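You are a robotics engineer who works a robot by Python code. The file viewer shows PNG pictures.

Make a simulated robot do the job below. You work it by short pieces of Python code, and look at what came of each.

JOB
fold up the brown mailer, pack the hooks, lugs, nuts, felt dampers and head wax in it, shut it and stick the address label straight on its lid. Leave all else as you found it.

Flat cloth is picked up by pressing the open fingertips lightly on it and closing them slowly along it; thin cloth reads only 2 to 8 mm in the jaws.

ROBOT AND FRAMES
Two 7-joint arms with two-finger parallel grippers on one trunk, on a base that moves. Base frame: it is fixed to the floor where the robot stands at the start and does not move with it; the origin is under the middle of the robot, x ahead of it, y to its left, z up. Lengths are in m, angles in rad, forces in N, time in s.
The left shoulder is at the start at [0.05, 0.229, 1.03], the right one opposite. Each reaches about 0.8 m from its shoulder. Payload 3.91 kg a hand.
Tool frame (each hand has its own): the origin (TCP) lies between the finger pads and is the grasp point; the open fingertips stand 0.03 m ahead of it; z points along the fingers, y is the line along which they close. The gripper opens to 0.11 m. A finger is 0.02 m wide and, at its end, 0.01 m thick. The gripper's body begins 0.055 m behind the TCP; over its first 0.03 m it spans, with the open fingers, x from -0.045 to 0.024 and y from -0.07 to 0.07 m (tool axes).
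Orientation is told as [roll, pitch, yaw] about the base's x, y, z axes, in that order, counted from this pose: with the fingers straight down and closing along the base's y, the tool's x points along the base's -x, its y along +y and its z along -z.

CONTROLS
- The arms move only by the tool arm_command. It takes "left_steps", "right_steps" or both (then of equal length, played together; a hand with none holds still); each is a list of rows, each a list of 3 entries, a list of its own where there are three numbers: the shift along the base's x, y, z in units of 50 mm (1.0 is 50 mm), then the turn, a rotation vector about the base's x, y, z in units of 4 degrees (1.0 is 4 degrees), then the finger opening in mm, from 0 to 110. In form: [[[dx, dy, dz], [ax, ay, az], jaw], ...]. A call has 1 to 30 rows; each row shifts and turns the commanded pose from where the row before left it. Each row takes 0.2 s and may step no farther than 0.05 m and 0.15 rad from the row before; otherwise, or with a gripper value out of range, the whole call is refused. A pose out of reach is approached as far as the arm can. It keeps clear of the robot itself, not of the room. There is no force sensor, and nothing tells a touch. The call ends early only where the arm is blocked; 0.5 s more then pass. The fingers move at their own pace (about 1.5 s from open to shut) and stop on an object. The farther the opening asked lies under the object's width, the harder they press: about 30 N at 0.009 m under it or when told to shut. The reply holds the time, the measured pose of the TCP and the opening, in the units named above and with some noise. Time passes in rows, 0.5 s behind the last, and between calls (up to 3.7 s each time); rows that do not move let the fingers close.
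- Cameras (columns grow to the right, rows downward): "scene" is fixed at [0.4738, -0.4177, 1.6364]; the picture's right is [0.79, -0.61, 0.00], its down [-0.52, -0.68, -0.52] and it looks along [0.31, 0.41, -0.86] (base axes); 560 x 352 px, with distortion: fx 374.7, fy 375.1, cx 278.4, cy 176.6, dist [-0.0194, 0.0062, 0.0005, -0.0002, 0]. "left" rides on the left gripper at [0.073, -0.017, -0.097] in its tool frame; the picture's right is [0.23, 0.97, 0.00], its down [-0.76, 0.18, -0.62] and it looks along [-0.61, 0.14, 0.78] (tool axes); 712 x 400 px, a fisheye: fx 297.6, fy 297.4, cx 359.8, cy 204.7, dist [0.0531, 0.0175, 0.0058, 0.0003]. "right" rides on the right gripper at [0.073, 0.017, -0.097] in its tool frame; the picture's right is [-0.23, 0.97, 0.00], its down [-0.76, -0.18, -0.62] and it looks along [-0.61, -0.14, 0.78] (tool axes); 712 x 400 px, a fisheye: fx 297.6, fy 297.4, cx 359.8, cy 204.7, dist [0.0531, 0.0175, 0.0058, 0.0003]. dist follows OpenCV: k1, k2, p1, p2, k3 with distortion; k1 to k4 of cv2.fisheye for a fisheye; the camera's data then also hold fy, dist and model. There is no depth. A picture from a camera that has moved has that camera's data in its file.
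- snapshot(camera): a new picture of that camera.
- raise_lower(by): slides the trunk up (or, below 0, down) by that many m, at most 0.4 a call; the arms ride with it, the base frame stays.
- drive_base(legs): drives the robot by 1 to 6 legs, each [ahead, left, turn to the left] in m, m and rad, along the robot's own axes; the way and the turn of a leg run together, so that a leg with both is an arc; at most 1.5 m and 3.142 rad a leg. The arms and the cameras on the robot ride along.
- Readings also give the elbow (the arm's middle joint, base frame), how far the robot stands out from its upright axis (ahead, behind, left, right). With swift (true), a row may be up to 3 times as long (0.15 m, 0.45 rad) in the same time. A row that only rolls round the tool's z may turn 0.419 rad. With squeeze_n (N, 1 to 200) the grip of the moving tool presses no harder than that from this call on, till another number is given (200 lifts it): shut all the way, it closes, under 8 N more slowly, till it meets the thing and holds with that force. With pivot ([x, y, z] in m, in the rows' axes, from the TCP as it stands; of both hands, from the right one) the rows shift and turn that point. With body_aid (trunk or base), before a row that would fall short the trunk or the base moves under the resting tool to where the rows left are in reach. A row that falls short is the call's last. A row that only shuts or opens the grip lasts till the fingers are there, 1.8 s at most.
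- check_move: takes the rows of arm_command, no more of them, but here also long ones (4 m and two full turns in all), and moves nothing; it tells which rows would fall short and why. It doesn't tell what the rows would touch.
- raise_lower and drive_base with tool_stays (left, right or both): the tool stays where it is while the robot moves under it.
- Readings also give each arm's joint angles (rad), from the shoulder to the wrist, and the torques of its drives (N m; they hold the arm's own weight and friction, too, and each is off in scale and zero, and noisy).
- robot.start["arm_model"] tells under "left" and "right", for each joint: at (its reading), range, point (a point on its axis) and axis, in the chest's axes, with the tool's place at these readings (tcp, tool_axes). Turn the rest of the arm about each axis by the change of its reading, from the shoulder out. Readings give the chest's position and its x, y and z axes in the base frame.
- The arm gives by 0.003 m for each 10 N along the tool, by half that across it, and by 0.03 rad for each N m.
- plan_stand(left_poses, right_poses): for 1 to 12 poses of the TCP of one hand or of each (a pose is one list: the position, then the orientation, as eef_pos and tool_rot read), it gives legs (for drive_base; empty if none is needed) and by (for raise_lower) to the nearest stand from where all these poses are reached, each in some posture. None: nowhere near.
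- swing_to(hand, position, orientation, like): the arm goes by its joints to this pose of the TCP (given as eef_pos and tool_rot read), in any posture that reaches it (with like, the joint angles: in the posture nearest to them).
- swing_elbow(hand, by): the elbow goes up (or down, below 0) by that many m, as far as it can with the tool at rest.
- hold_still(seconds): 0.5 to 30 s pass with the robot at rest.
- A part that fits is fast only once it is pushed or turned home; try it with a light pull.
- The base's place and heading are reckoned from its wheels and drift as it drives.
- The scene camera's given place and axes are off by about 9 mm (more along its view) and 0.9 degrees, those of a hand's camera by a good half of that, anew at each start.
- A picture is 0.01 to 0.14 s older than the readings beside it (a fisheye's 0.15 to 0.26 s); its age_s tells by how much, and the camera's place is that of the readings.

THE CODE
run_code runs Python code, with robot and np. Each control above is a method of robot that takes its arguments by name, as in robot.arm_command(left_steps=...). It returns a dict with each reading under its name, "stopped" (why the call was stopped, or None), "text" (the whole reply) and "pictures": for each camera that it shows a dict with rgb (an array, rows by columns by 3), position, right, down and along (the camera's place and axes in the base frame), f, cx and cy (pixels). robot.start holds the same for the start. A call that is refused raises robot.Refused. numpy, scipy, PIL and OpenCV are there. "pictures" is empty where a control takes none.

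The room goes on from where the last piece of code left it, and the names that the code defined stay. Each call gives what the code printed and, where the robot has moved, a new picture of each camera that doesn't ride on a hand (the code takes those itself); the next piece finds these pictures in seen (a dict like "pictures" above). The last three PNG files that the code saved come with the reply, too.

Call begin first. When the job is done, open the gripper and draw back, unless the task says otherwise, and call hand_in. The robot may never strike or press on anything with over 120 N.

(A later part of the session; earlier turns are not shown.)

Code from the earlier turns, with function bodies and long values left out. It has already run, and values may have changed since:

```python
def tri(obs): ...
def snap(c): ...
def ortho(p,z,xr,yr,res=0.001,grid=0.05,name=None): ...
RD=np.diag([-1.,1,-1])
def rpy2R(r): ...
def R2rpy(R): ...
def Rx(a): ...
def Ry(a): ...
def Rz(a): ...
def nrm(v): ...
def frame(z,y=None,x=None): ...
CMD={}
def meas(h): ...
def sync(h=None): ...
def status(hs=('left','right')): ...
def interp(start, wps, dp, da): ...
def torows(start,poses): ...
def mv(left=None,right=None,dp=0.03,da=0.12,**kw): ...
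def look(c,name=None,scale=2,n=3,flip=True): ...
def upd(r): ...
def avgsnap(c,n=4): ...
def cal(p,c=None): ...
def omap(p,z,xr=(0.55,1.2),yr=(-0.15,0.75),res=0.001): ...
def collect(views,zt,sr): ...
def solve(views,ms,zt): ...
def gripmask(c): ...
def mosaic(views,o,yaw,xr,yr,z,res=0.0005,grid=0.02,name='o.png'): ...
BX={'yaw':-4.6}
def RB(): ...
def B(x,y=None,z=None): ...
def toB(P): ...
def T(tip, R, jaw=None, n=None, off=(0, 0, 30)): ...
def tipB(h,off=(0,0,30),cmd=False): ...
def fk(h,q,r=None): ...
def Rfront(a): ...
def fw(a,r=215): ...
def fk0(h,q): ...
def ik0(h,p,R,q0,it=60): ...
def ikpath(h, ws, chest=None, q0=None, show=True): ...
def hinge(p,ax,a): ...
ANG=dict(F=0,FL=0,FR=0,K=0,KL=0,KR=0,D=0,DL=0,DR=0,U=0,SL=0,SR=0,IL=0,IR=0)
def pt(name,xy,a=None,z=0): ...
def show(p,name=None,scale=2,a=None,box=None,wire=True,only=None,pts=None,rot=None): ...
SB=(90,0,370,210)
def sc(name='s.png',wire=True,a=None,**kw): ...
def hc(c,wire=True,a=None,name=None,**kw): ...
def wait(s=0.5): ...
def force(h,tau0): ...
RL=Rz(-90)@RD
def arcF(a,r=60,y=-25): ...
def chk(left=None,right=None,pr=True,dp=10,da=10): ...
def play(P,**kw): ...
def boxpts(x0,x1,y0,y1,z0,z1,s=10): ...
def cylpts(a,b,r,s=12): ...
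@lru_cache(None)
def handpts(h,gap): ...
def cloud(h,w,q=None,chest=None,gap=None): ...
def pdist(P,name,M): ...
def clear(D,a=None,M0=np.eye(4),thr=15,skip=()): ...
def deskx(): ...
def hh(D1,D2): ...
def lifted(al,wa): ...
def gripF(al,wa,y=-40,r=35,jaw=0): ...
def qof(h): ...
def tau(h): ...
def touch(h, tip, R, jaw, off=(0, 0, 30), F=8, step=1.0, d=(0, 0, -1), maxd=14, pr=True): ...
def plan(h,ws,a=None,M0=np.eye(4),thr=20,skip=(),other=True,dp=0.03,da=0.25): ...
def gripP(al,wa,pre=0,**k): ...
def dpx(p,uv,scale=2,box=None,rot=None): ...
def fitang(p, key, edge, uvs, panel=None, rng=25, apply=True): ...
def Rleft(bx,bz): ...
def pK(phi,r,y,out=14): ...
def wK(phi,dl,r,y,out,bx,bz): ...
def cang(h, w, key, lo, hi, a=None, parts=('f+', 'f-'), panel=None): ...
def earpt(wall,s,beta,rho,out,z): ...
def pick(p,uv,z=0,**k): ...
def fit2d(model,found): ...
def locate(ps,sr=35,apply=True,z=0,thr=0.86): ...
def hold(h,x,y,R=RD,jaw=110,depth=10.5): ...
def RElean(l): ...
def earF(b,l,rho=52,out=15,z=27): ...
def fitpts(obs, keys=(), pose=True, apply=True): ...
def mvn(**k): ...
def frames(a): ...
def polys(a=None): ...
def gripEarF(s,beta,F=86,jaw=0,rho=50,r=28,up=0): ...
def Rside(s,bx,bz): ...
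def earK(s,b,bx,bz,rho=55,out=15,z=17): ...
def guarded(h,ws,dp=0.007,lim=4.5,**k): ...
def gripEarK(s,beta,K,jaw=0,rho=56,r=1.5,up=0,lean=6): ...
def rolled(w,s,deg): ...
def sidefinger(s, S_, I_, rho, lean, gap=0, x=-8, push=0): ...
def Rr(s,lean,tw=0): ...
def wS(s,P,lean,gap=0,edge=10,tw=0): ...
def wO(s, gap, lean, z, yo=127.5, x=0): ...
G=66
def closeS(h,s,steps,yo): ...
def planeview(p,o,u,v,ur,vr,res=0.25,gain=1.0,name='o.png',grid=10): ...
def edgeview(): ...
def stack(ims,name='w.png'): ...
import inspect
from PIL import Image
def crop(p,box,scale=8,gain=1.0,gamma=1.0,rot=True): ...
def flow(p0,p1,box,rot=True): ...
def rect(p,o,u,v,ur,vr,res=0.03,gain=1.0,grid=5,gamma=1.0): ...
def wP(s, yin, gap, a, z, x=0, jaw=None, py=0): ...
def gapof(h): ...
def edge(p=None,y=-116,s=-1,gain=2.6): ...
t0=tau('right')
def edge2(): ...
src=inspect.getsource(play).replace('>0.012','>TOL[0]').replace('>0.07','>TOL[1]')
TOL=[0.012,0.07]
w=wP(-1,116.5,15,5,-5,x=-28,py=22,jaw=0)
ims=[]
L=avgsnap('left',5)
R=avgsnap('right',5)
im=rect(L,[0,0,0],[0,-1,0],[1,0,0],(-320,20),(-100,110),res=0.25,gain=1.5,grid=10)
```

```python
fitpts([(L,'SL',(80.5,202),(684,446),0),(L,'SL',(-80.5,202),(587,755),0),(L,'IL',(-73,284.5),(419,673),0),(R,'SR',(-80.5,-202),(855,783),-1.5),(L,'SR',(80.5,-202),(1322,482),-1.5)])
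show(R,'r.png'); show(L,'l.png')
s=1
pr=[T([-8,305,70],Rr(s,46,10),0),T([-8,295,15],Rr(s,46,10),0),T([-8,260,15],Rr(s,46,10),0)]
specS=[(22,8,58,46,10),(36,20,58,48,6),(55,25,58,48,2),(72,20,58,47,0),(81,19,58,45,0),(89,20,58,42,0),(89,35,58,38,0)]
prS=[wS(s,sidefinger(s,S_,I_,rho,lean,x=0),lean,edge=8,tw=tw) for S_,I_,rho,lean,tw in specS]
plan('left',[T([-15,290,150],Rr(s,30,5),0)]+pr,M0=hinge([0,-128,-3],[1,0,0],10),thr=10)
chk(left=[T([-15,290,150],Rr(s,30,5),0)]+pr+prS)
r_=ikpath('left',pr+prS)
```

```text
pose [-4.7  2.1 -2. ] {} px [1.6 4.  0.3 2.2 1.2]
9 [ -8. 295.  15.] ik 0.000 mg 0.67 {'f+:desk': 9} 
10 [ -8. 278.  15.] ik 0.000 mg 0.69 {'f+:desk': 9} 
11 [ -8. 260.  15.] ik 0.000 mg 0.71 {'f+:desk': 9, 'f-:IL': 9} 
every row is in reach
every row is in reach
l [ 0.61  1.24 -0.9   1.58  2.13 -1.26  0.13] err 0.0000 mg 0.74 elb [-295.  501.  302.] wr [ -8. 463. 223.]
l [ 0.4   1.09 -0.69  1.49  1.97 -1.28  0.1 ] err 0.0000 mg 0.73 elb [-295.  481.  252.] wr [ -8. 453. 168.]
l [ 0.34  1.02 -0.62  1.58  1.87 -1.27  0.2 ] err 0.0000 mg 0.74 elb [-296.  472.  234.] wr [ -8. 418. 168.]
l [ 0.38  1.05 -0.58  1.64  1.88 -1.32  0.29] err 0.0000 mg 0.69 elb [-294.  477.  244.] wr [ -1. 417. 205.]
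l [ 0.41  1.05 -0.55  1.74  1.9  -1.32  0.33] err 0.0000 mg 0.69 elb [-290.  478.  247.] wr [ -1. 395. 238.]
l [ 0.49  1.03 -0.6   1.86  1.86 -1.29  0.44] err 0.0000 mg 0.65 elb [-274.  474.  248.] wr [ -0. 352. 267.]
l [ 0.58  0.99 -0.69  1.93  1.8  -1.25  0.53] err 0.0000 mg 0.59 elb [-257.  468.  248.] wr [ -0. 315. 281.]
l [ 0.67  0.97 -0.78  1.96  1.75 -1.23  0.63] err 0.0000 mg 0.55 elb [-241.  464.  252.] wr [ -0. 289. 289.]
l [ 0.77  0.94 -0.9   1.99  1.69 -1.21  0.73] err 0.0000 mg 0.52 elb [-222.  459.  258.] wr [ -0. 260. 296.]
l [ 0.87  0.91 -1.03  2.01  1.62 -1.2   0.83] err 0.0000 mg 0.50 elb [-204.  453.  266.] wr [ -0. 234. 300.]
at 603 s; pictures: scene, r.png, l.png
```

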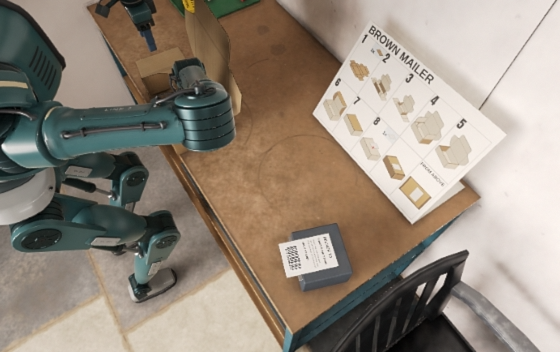

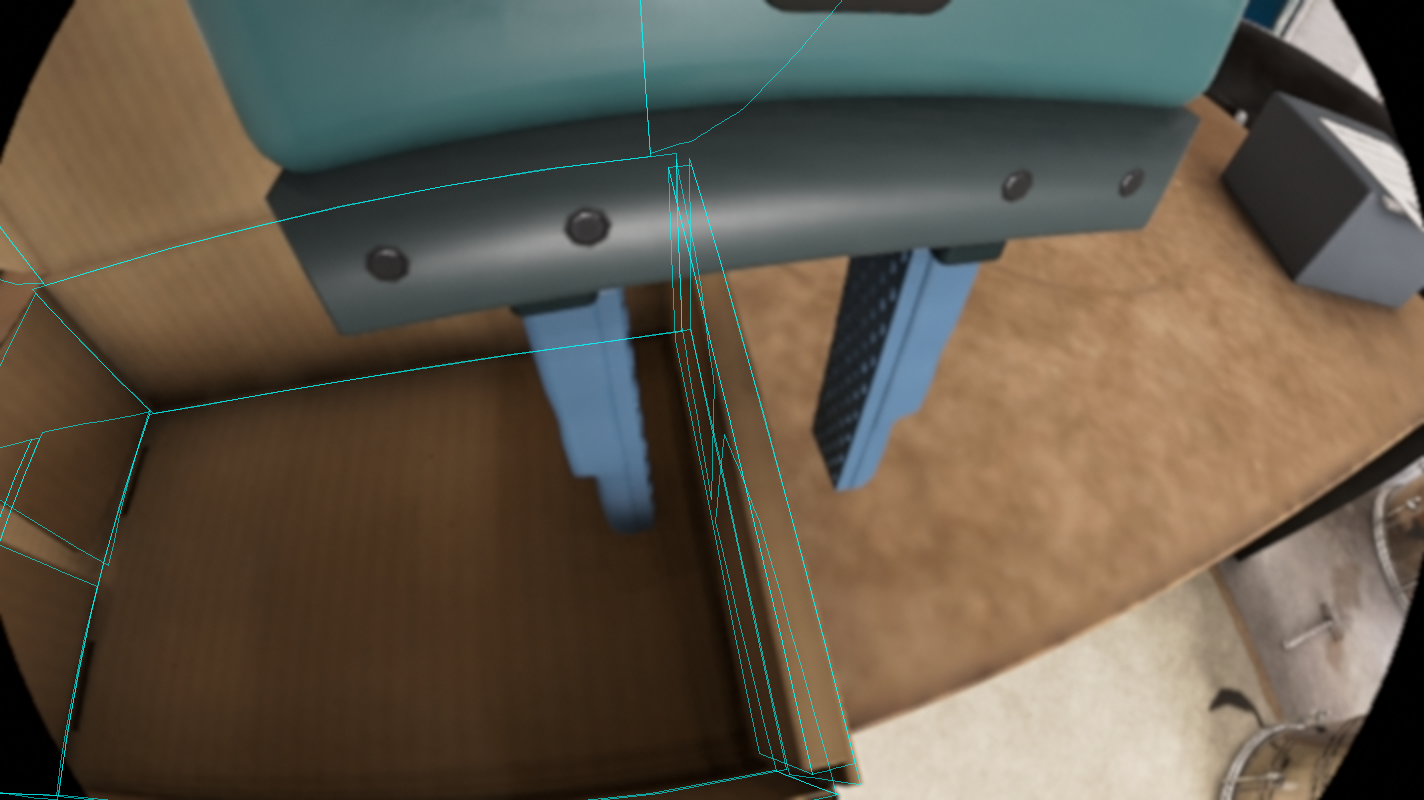

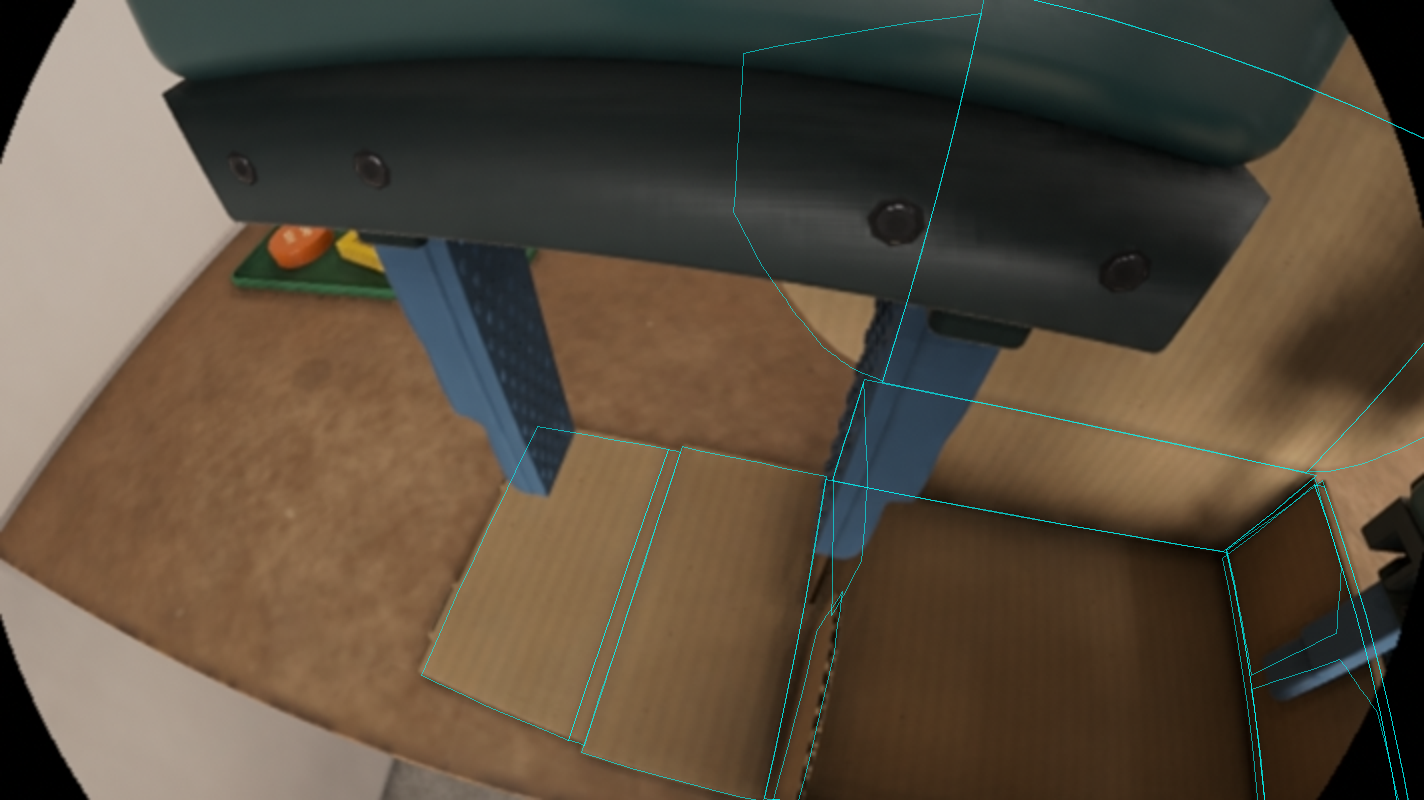

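```python
wh=T([-15,-121,28],RD,0)
mv(right=(wh[0],wh[1],30),dp=0.01); mv(right=wh,squeeze_n=18); wait(1.2); status(('right',))
mv(left=T([-15,300,160],Rr(s,30,5),0))
mv(right=rolled(wh,-1,4),da=0.03)
BX['o']=B(6,0,0); BX['yaw']+=2.5
wh=T([-15,-121,28],RD,0)
mv(right=rolled(wh,-1,11),da=0.03,dp=0.005); wait(0.6)
R=hc('right',wire=False); L=hc('left',wire=False); S=sc(wire=False); status()
```

```text
right pos [0.6642 0.1951 0.8214] rpy [ 0.1 -0.3 -8.8] gap 9.0 err mm [-0.9  3.3 -0.6] rerr [ 0.1 -0.4  0. ] 
    q [1.663, 0.548, -2.178, 2.039, -1.772, 1.037, -1.548] tau [7.21, 0.15, 5.91, 1.11, -0.02, 0.05, -0.02] elb [0.6082, -0.0597, 1.1661]
t 606.6 stopped None chest [0.3183, 0.3437, 1.1538]
left pos [0.7348 0.6247 0.9527] rpy [-29.7   2.3  -4.4] gap 0.2 err mm [2.7 2.  2.7] rerr [ 0.2 -0.2  0.1] 
    q [0.988, 1.36, -1.028, 1.876, 1.934, -1.375, 0.452] tau [7.97, 4.32, 6.52, 0.75, 0.52, 0.18, 0.0] elb [0.4866, 0.8615, 1.1209]
right pos [0.6726 0.1795 0.8235] rpy [10.8 -0.2 -6.5] gap 9.0 err mm [-2.2  1.6  1.3] rerr [-0.2 -0.2 -0.2] 
    q [1.639, 0.717, -2.169, 2.044, -1.758, 0.871, -1.761] tau [7.91, -0.77, 6.98, 1.09, 0.0, -0.35, -0.02] elb [0.5797, -0.0989, 1.1609]
t 611.1 stopped None chest [0.3179, 0.3436, 1.155]
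at 611 s; pictures: scene, right.png, left.png, s.png
```

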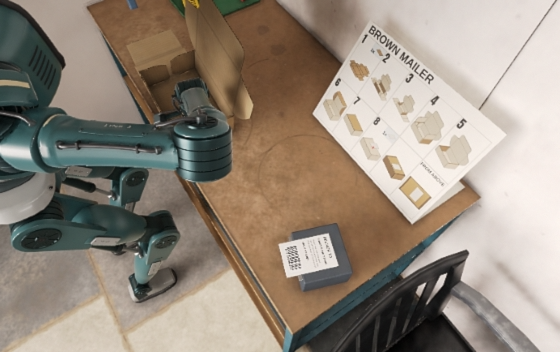

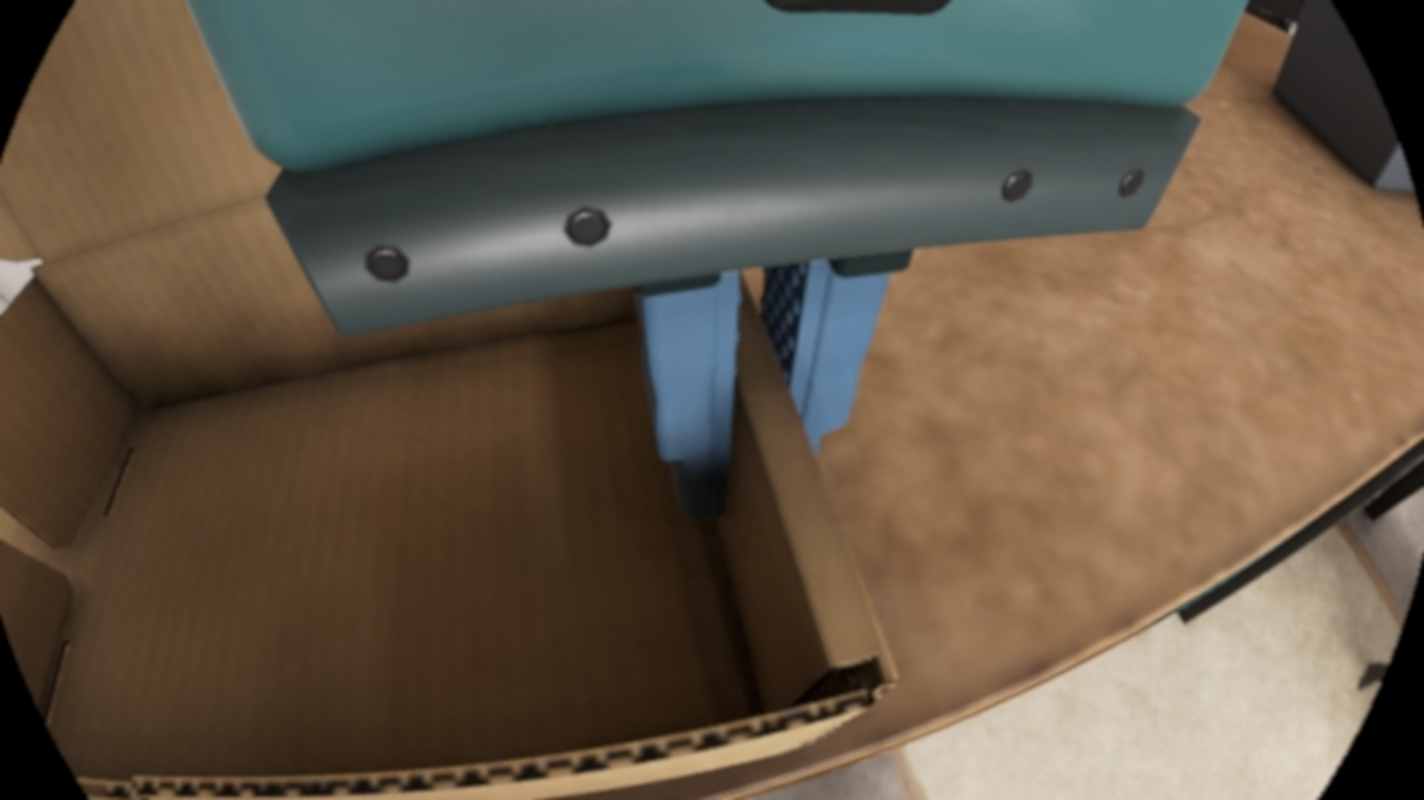

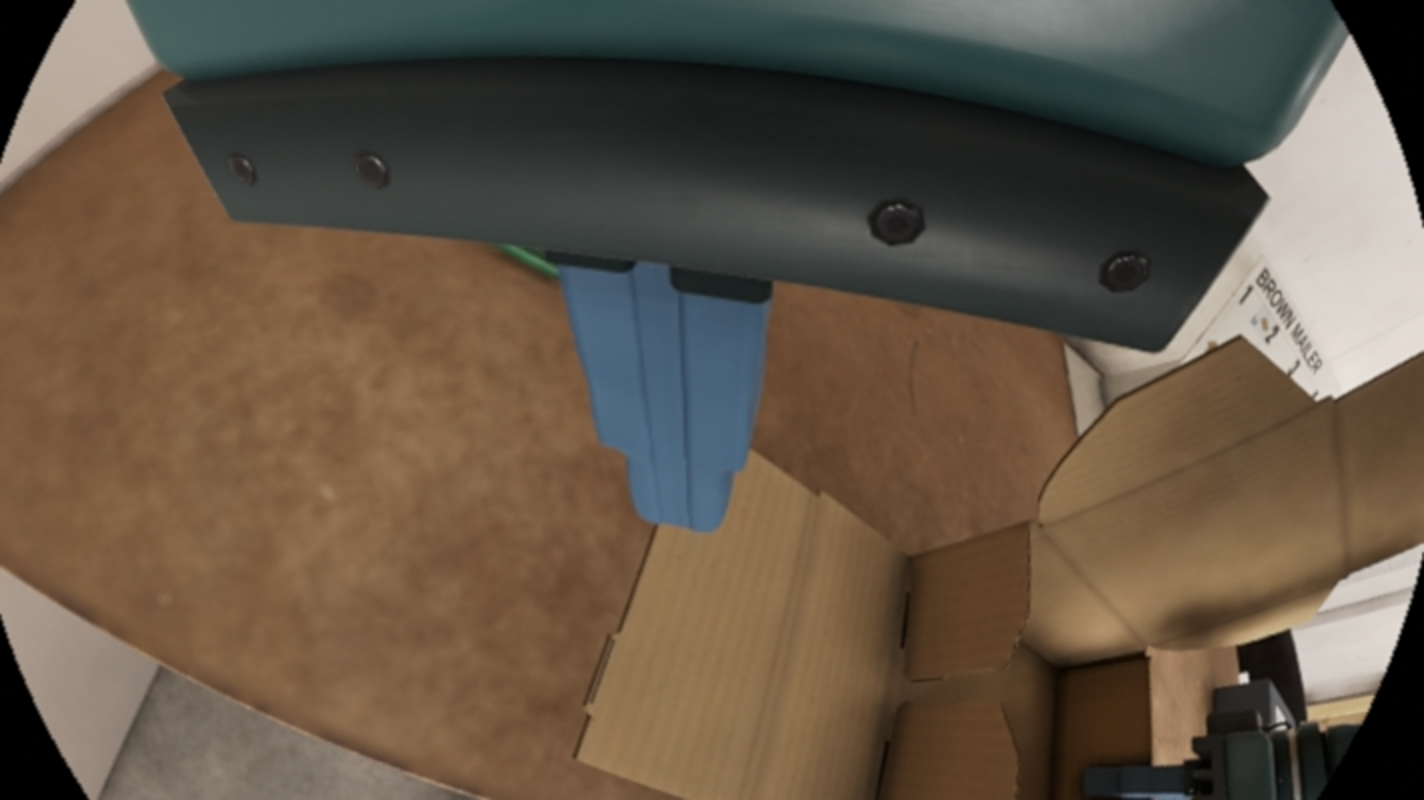

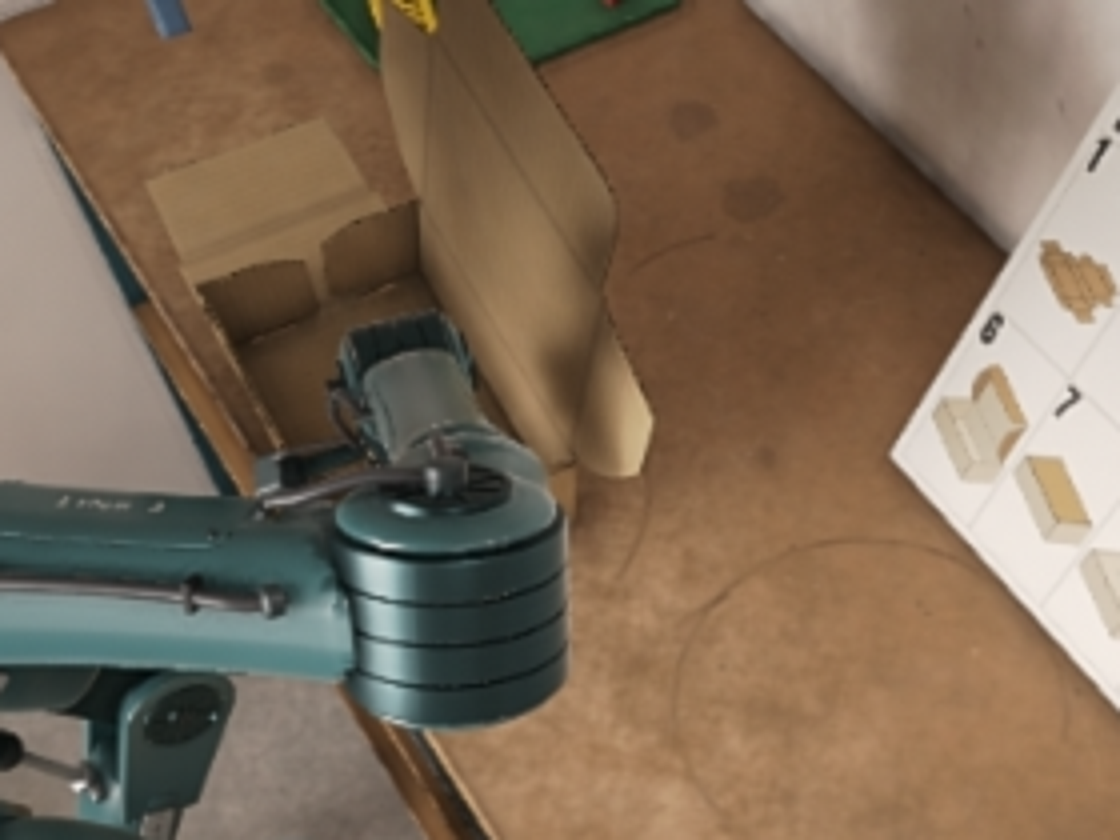

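```python
def t2(p1,u1,p2,u2):
    f=lambda p,u: dpx(p,u,4,SB) if p['cam']=='scene' else dpx(p,u)
    X,e=tri([(cal(p1),f(p1,u1)),(cal(p2),f(p2,u2))]); return toB(X).round(1),np.round(e,4)
print(t2(L,(575,757),S,(147,183)))
print(t2(L,(822,492),S,(374,190)))
print(t2(L,(1032,520),S,(418,200)), t2(L,(1032,520),R,(38,275)))
M0=hinge([0,-128,-3],[1,0,0],11)
print((M0@np.array([-73,284.5,0,1])).round(1),(M0@np.array([80.5,202,0,1])).round(1),(M0@np.array([82,120.7,76,1])).round(1))
```

```text
(array([-71.4, 279.4,  73.4]), array([0.0001, 0.0001]))
(array([ 79.9, 197.1,  60.5]), array([0.0013, 0.0013]))
(array([ 86.5, 101.3, 119.7]), array([0.0018, 0.0018])) (array([ 87.3, 101.7, 118.5]), array([0.0021, 0.0021]))
[-73.  276.3  78.7   1. ] [ 80.5 195.4  62.9   1. ] [ 82.  101.1 122.    1. ]
at 611 s; pictures: none, as the robot has not moved
```

```python
pr=[T([-5,310,70],Rr(s,46,10),0),T([-5,298,16],Rr(s,46,10),0),T([-5,260,16],Rr(s,46,10),0)]
mv(left=pr,dp=0.02)
mv(right=wh,da=0.04); wait(0.5); tr0=tau('right')
mv(right=(wh[0]-[0,0,0.003],wh[1],0),dp=0.003); print(force('right',tr0))
specS=[(22,8,58,46,10),(36,20,58,48,6),(55,25,58,48,2),(72,20,58,47,0),(81,19,58,45,0),(89,20,58,42,0),(89,35,58,38,0)]
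prS=[wS(s,sidefinger(s,S_,I_,rho,lean,x=0),lean,edge=8,tw=tw) for S_,I_,rho,lean,tw in specS]
ok=guarded('left',prS[:3],dp=0.012,lim=6)
ANG.update(SL=62,IL=17); L=hc('left'); R=hc('right'); S=sc()
```

```text
[ 1.2477  1.6953 -4.8142]
lag 2.9; lag 3.2; lag 3.6;
at 620 s; pictures: scene, left.png, right.png, s.png
```

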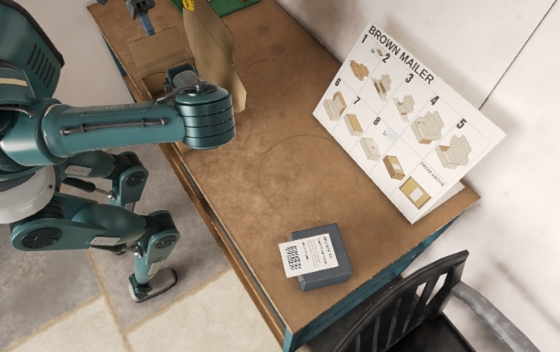

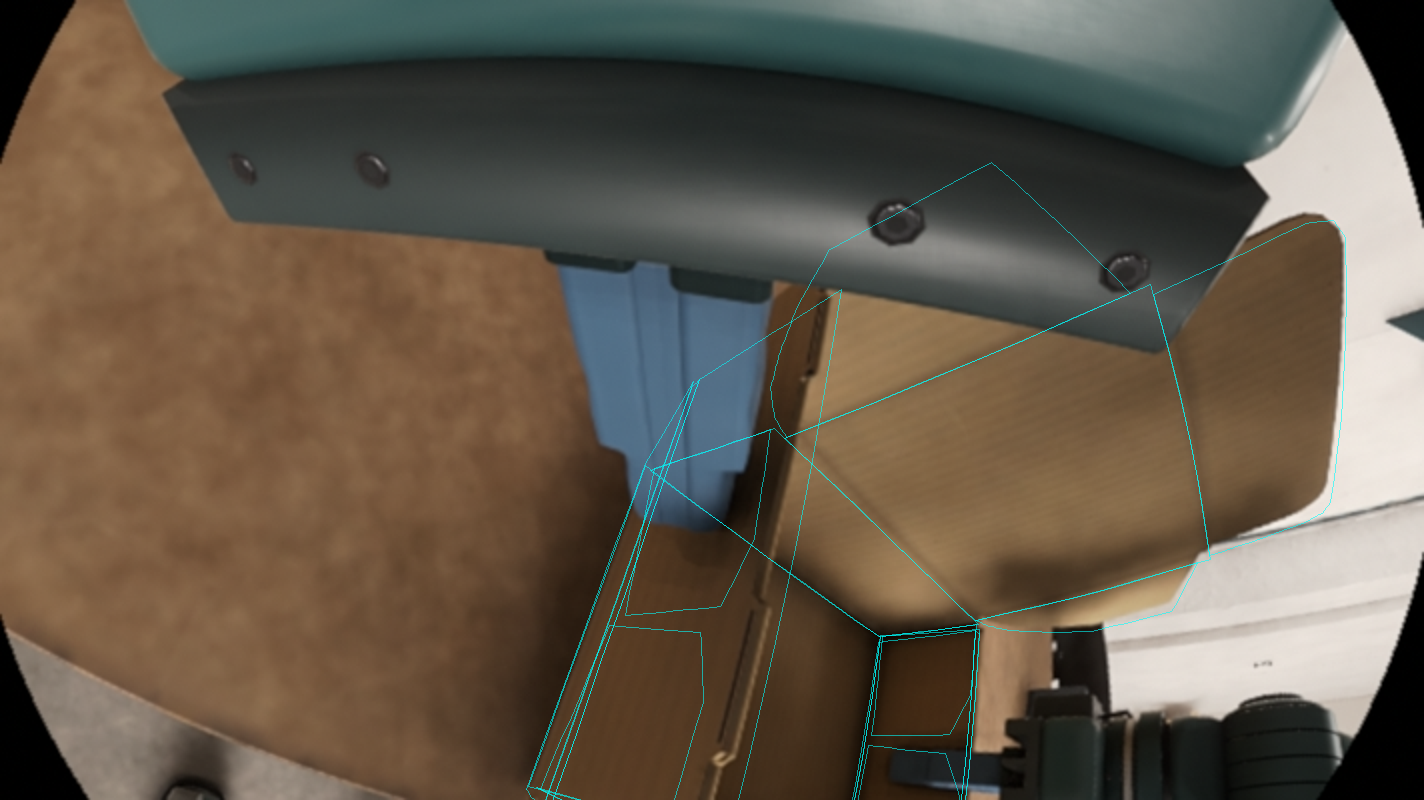

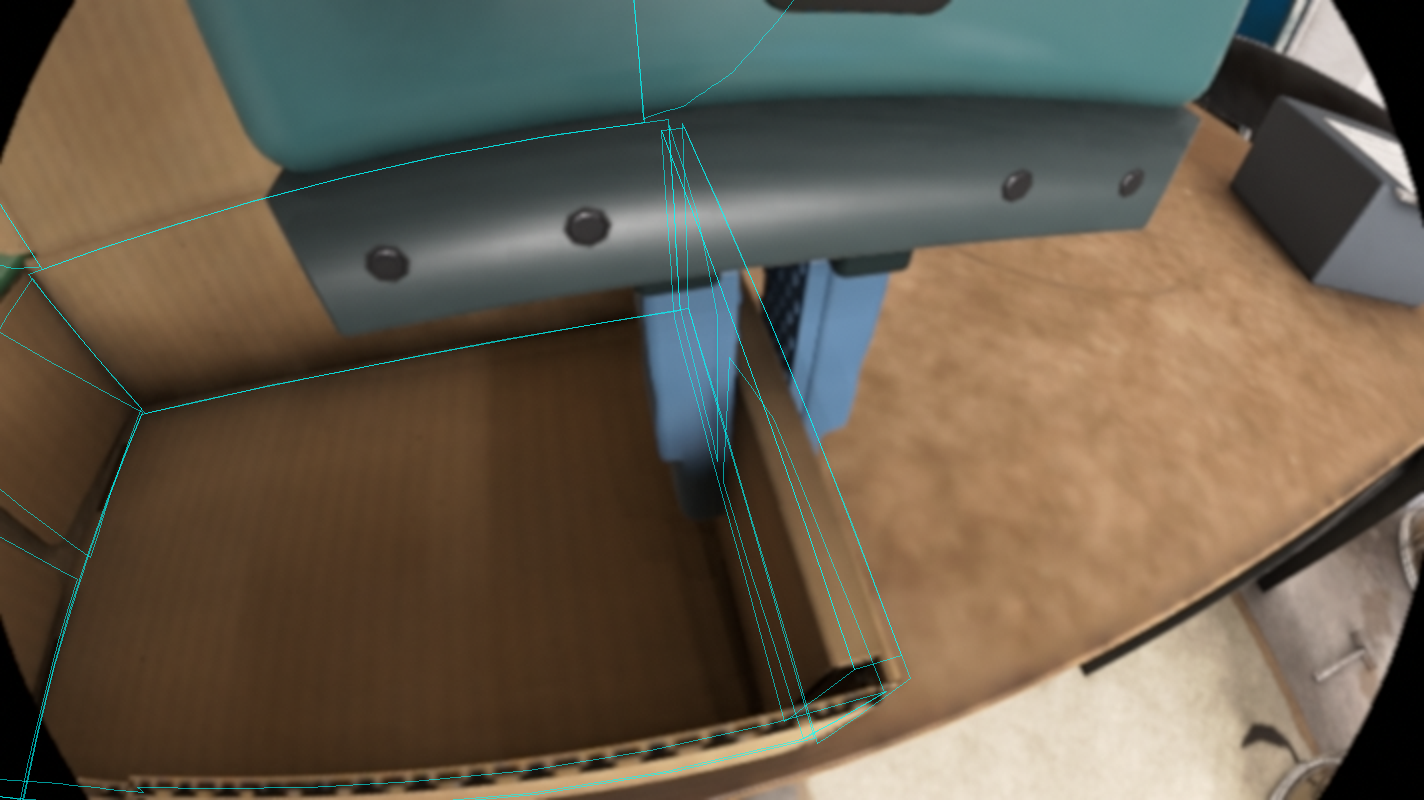

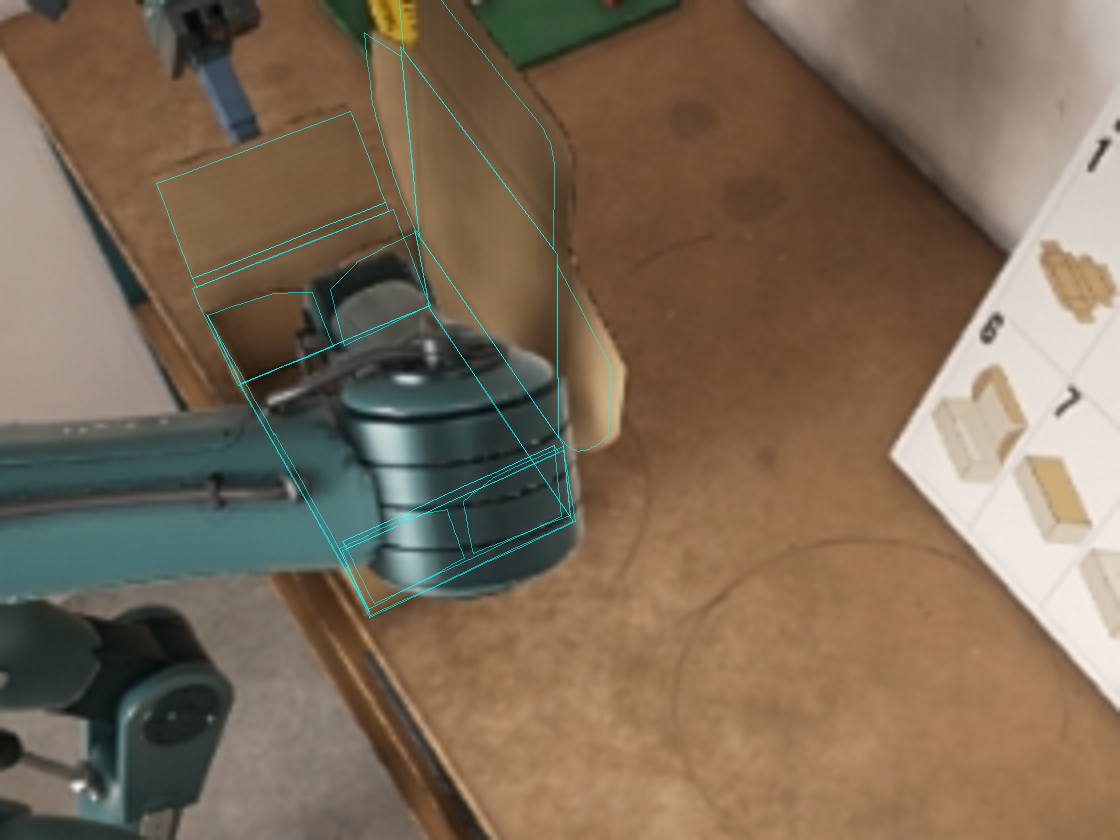

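```python
ANG.update(K=86,F=89,D=-5)
ok=guarded('left',prS[3:],dp=0.01,lim=6.5)
ANG.update(SL=89,IL=35); L=hc('left'); R=hc('right'); S=sc(); status()
```

```text
lag 3.5; lag 4.1; lag 3.6; lag 3.0; 
left pos [0.7193 0.4256 0.9165] rpy [-37.8   0.2  -6.2] gap 0.2 err mm [1.9 0.7 2.2] rerr [0.2 0.2 0.2] 
    q [1.056, 0.965, -1.239, 2.023, 1.674, -1.07, 0.881] tau [10.44, 1.03, 6.07, 1.99, 0.49, 0.62, 0.06] elb [0.5773, 0.7944, 1.0614]
right pos [0.6754 0.1931 0.8222] rpy [ 0.1 -0.4 -6.4] gap 9.0 err mm [-0.7  3.5  3.2] rerr [ 0.1 -0.4 -0. ] 
    q [1.665, 0.548, -2.171, 2.0, -1.745, 1.037, -1.635] tau [7.02, -0.72, 5.0, 0.26, 0.15, -0.05, -0.17] elb [0.6083, -0.0569, 1.166]
t 623.9 stopped None chest [0.3176, 0.344, 1.152]
at 624 s; pictures: scene, left.png, right.png, s.png
```

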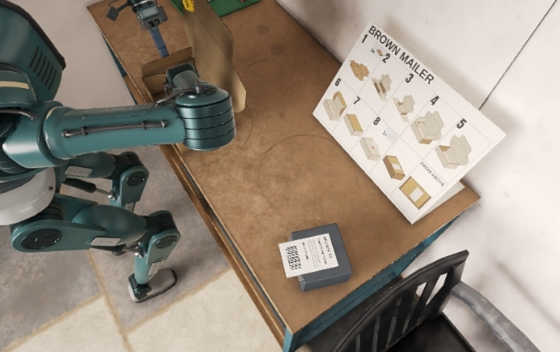

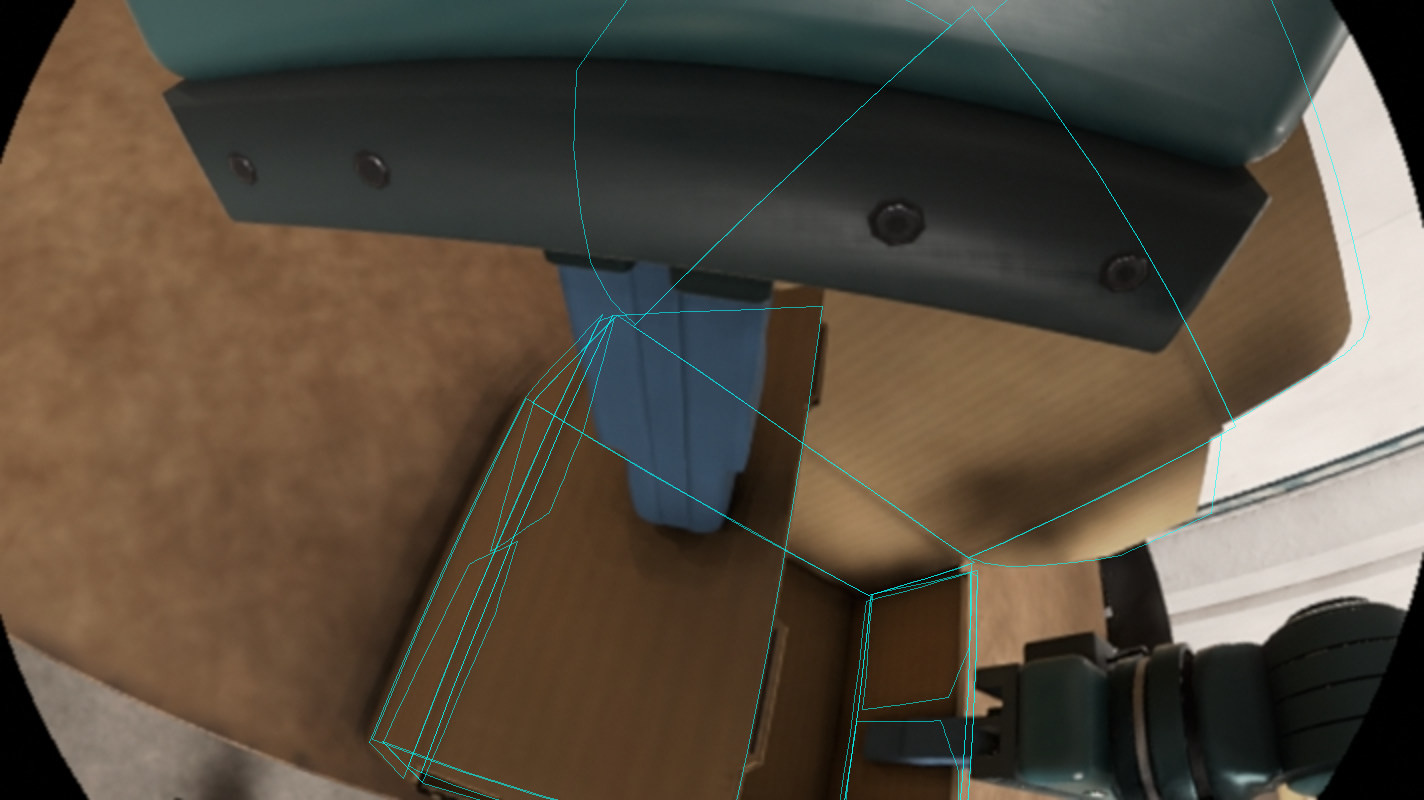

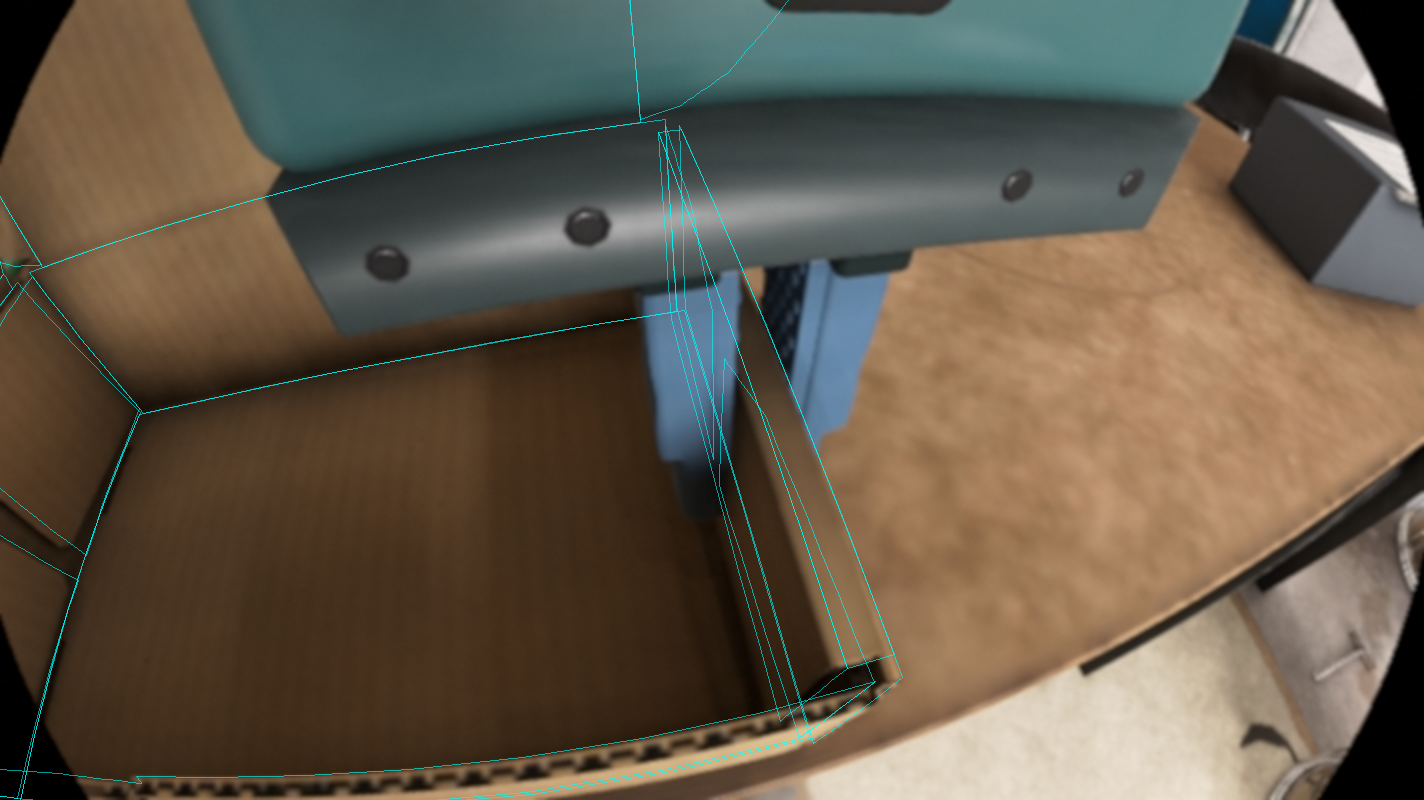

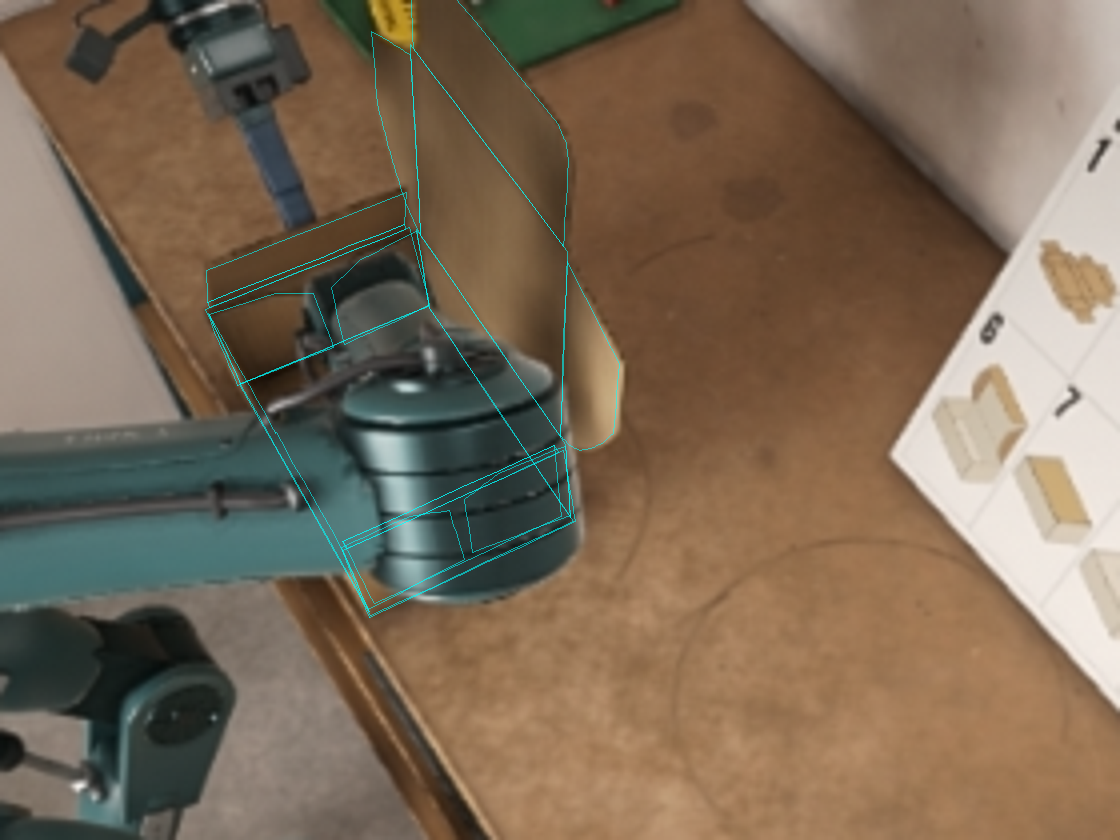

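```python
ANG.update(F=88)
w1=wS(s,sidefinger(s,89,35,58,0,x=0),24,G,edge=8)
mv(left=(w1[0],w1[1],0),dp=0.012); mv(left=w1); wait(0.5)
prS=[wS(s,sidefinger(s,89,50,58,0,x=0),24,G,edge=7),wS(s,sidefinger(s,89,65,58,0,x=0),23,G,edge=5),wO(s,G,20,92,128.5),wO(s,G,15,78)]
ok=guarded('left',prS,dp=0.008,lim=6)
ANG.update(SL=89,IL=90); L=hc('left'); S=sc()
```

```text
lag 3.7; lag 4.2; lag 4.0; lag 4.3;
at 630 s; pictures: scene, left.png, s.png
```

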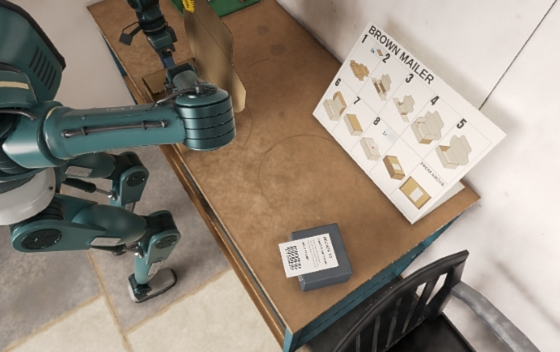

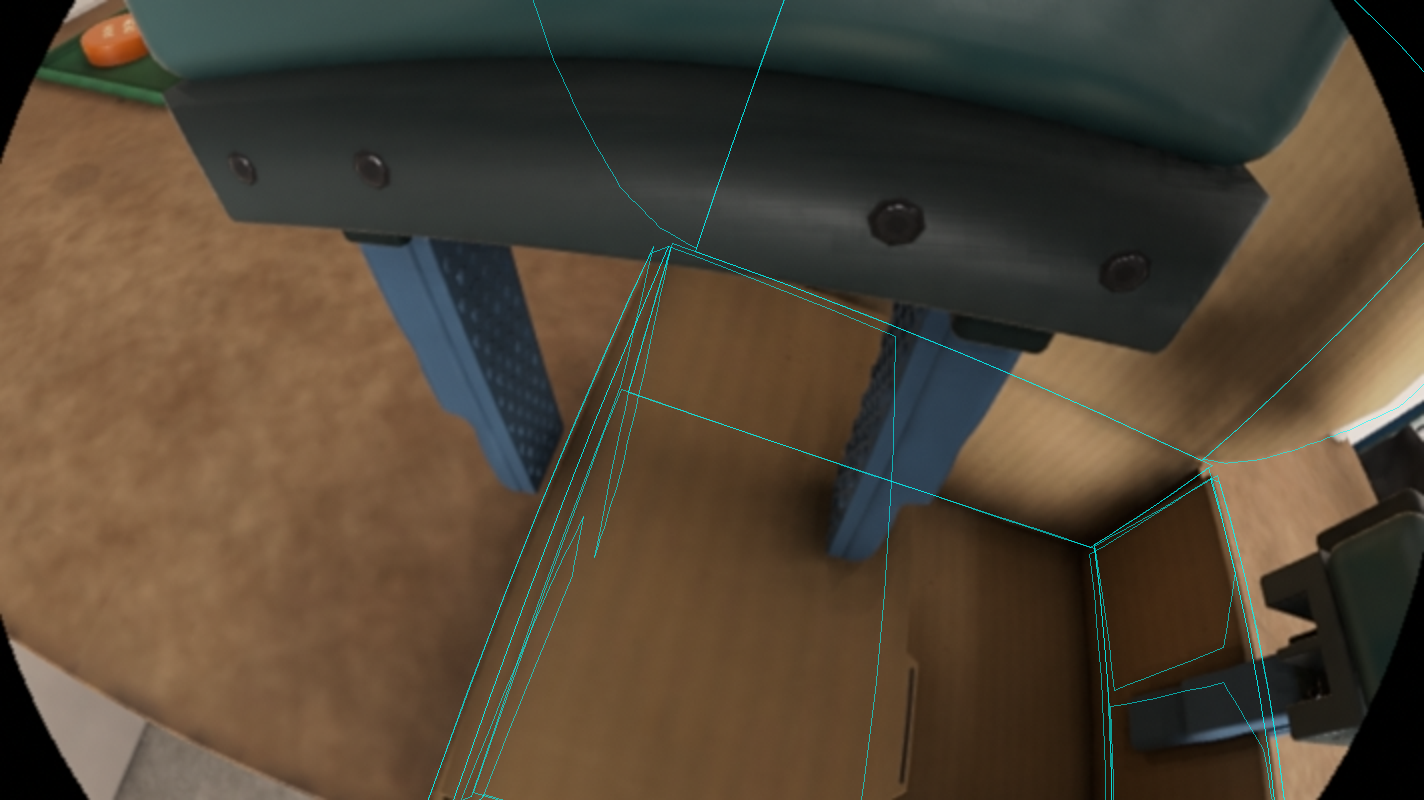

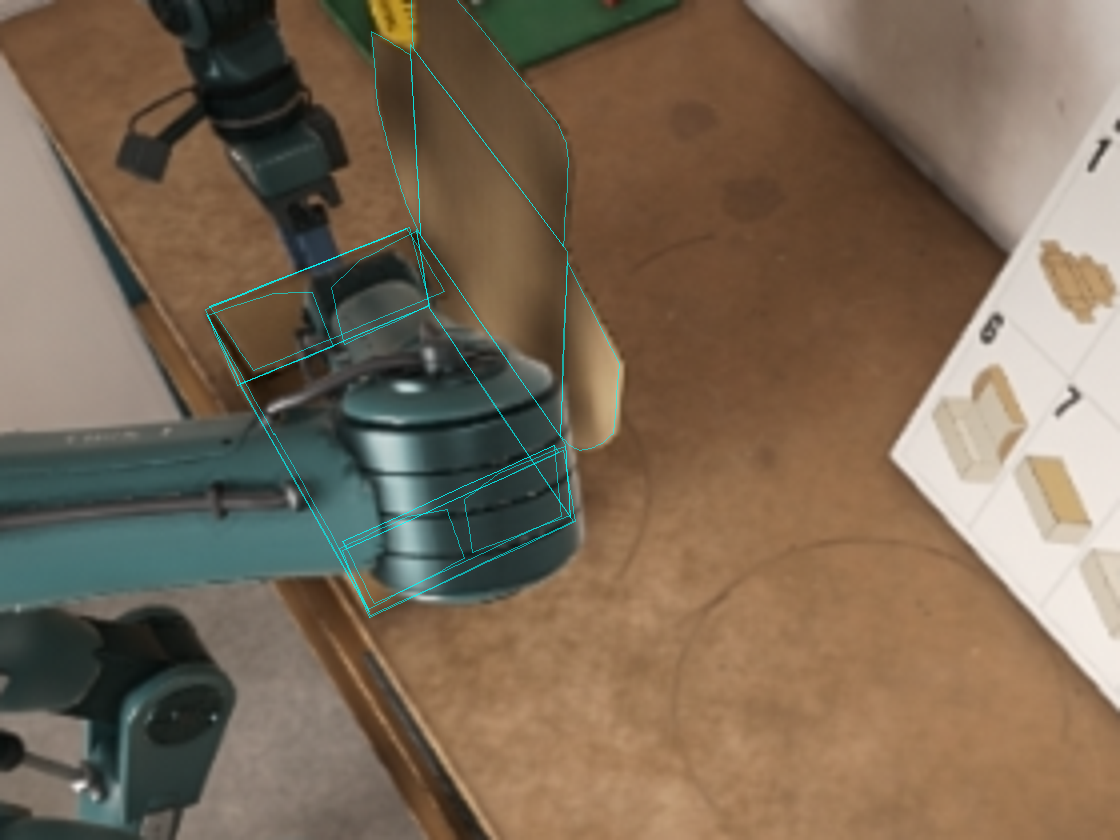

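```python
ok=guarded('left',[wO(s,G,12,71),wO(s,G,9,63),wO(s,G,6,53),wO(s,G,3,42)],dp=0.006,lim=6.5)
ANG.update(SL=89,IL=125); L=hc('left',name='l1.png',wire=False)
if ok:
    closeS('left',s,[(60,38),(53,34),(46,30),(39,26),(32,22)],128)
    ANG.update(SL=90,IL=158); L=hc('left',wire=False); R=hc('right',wire=False)
```

```text
lag 3.9; lag 3.4; lag 4.5; lag 6.0; 
60 gap 60.5 [ 1.5 -0.9  3.8]; 53 gap 53.8 [ 0.8 -0.9  3.7]; 46 gap 46.1 [1.6 0.2 4.4]; 39 gap 39.2 [1.  0.1 2.6]; 32 gap 32.6 [ 1.1 -1.   3.1];
at 639 s; pictures: scene, l1.png, left.png, right.png
```

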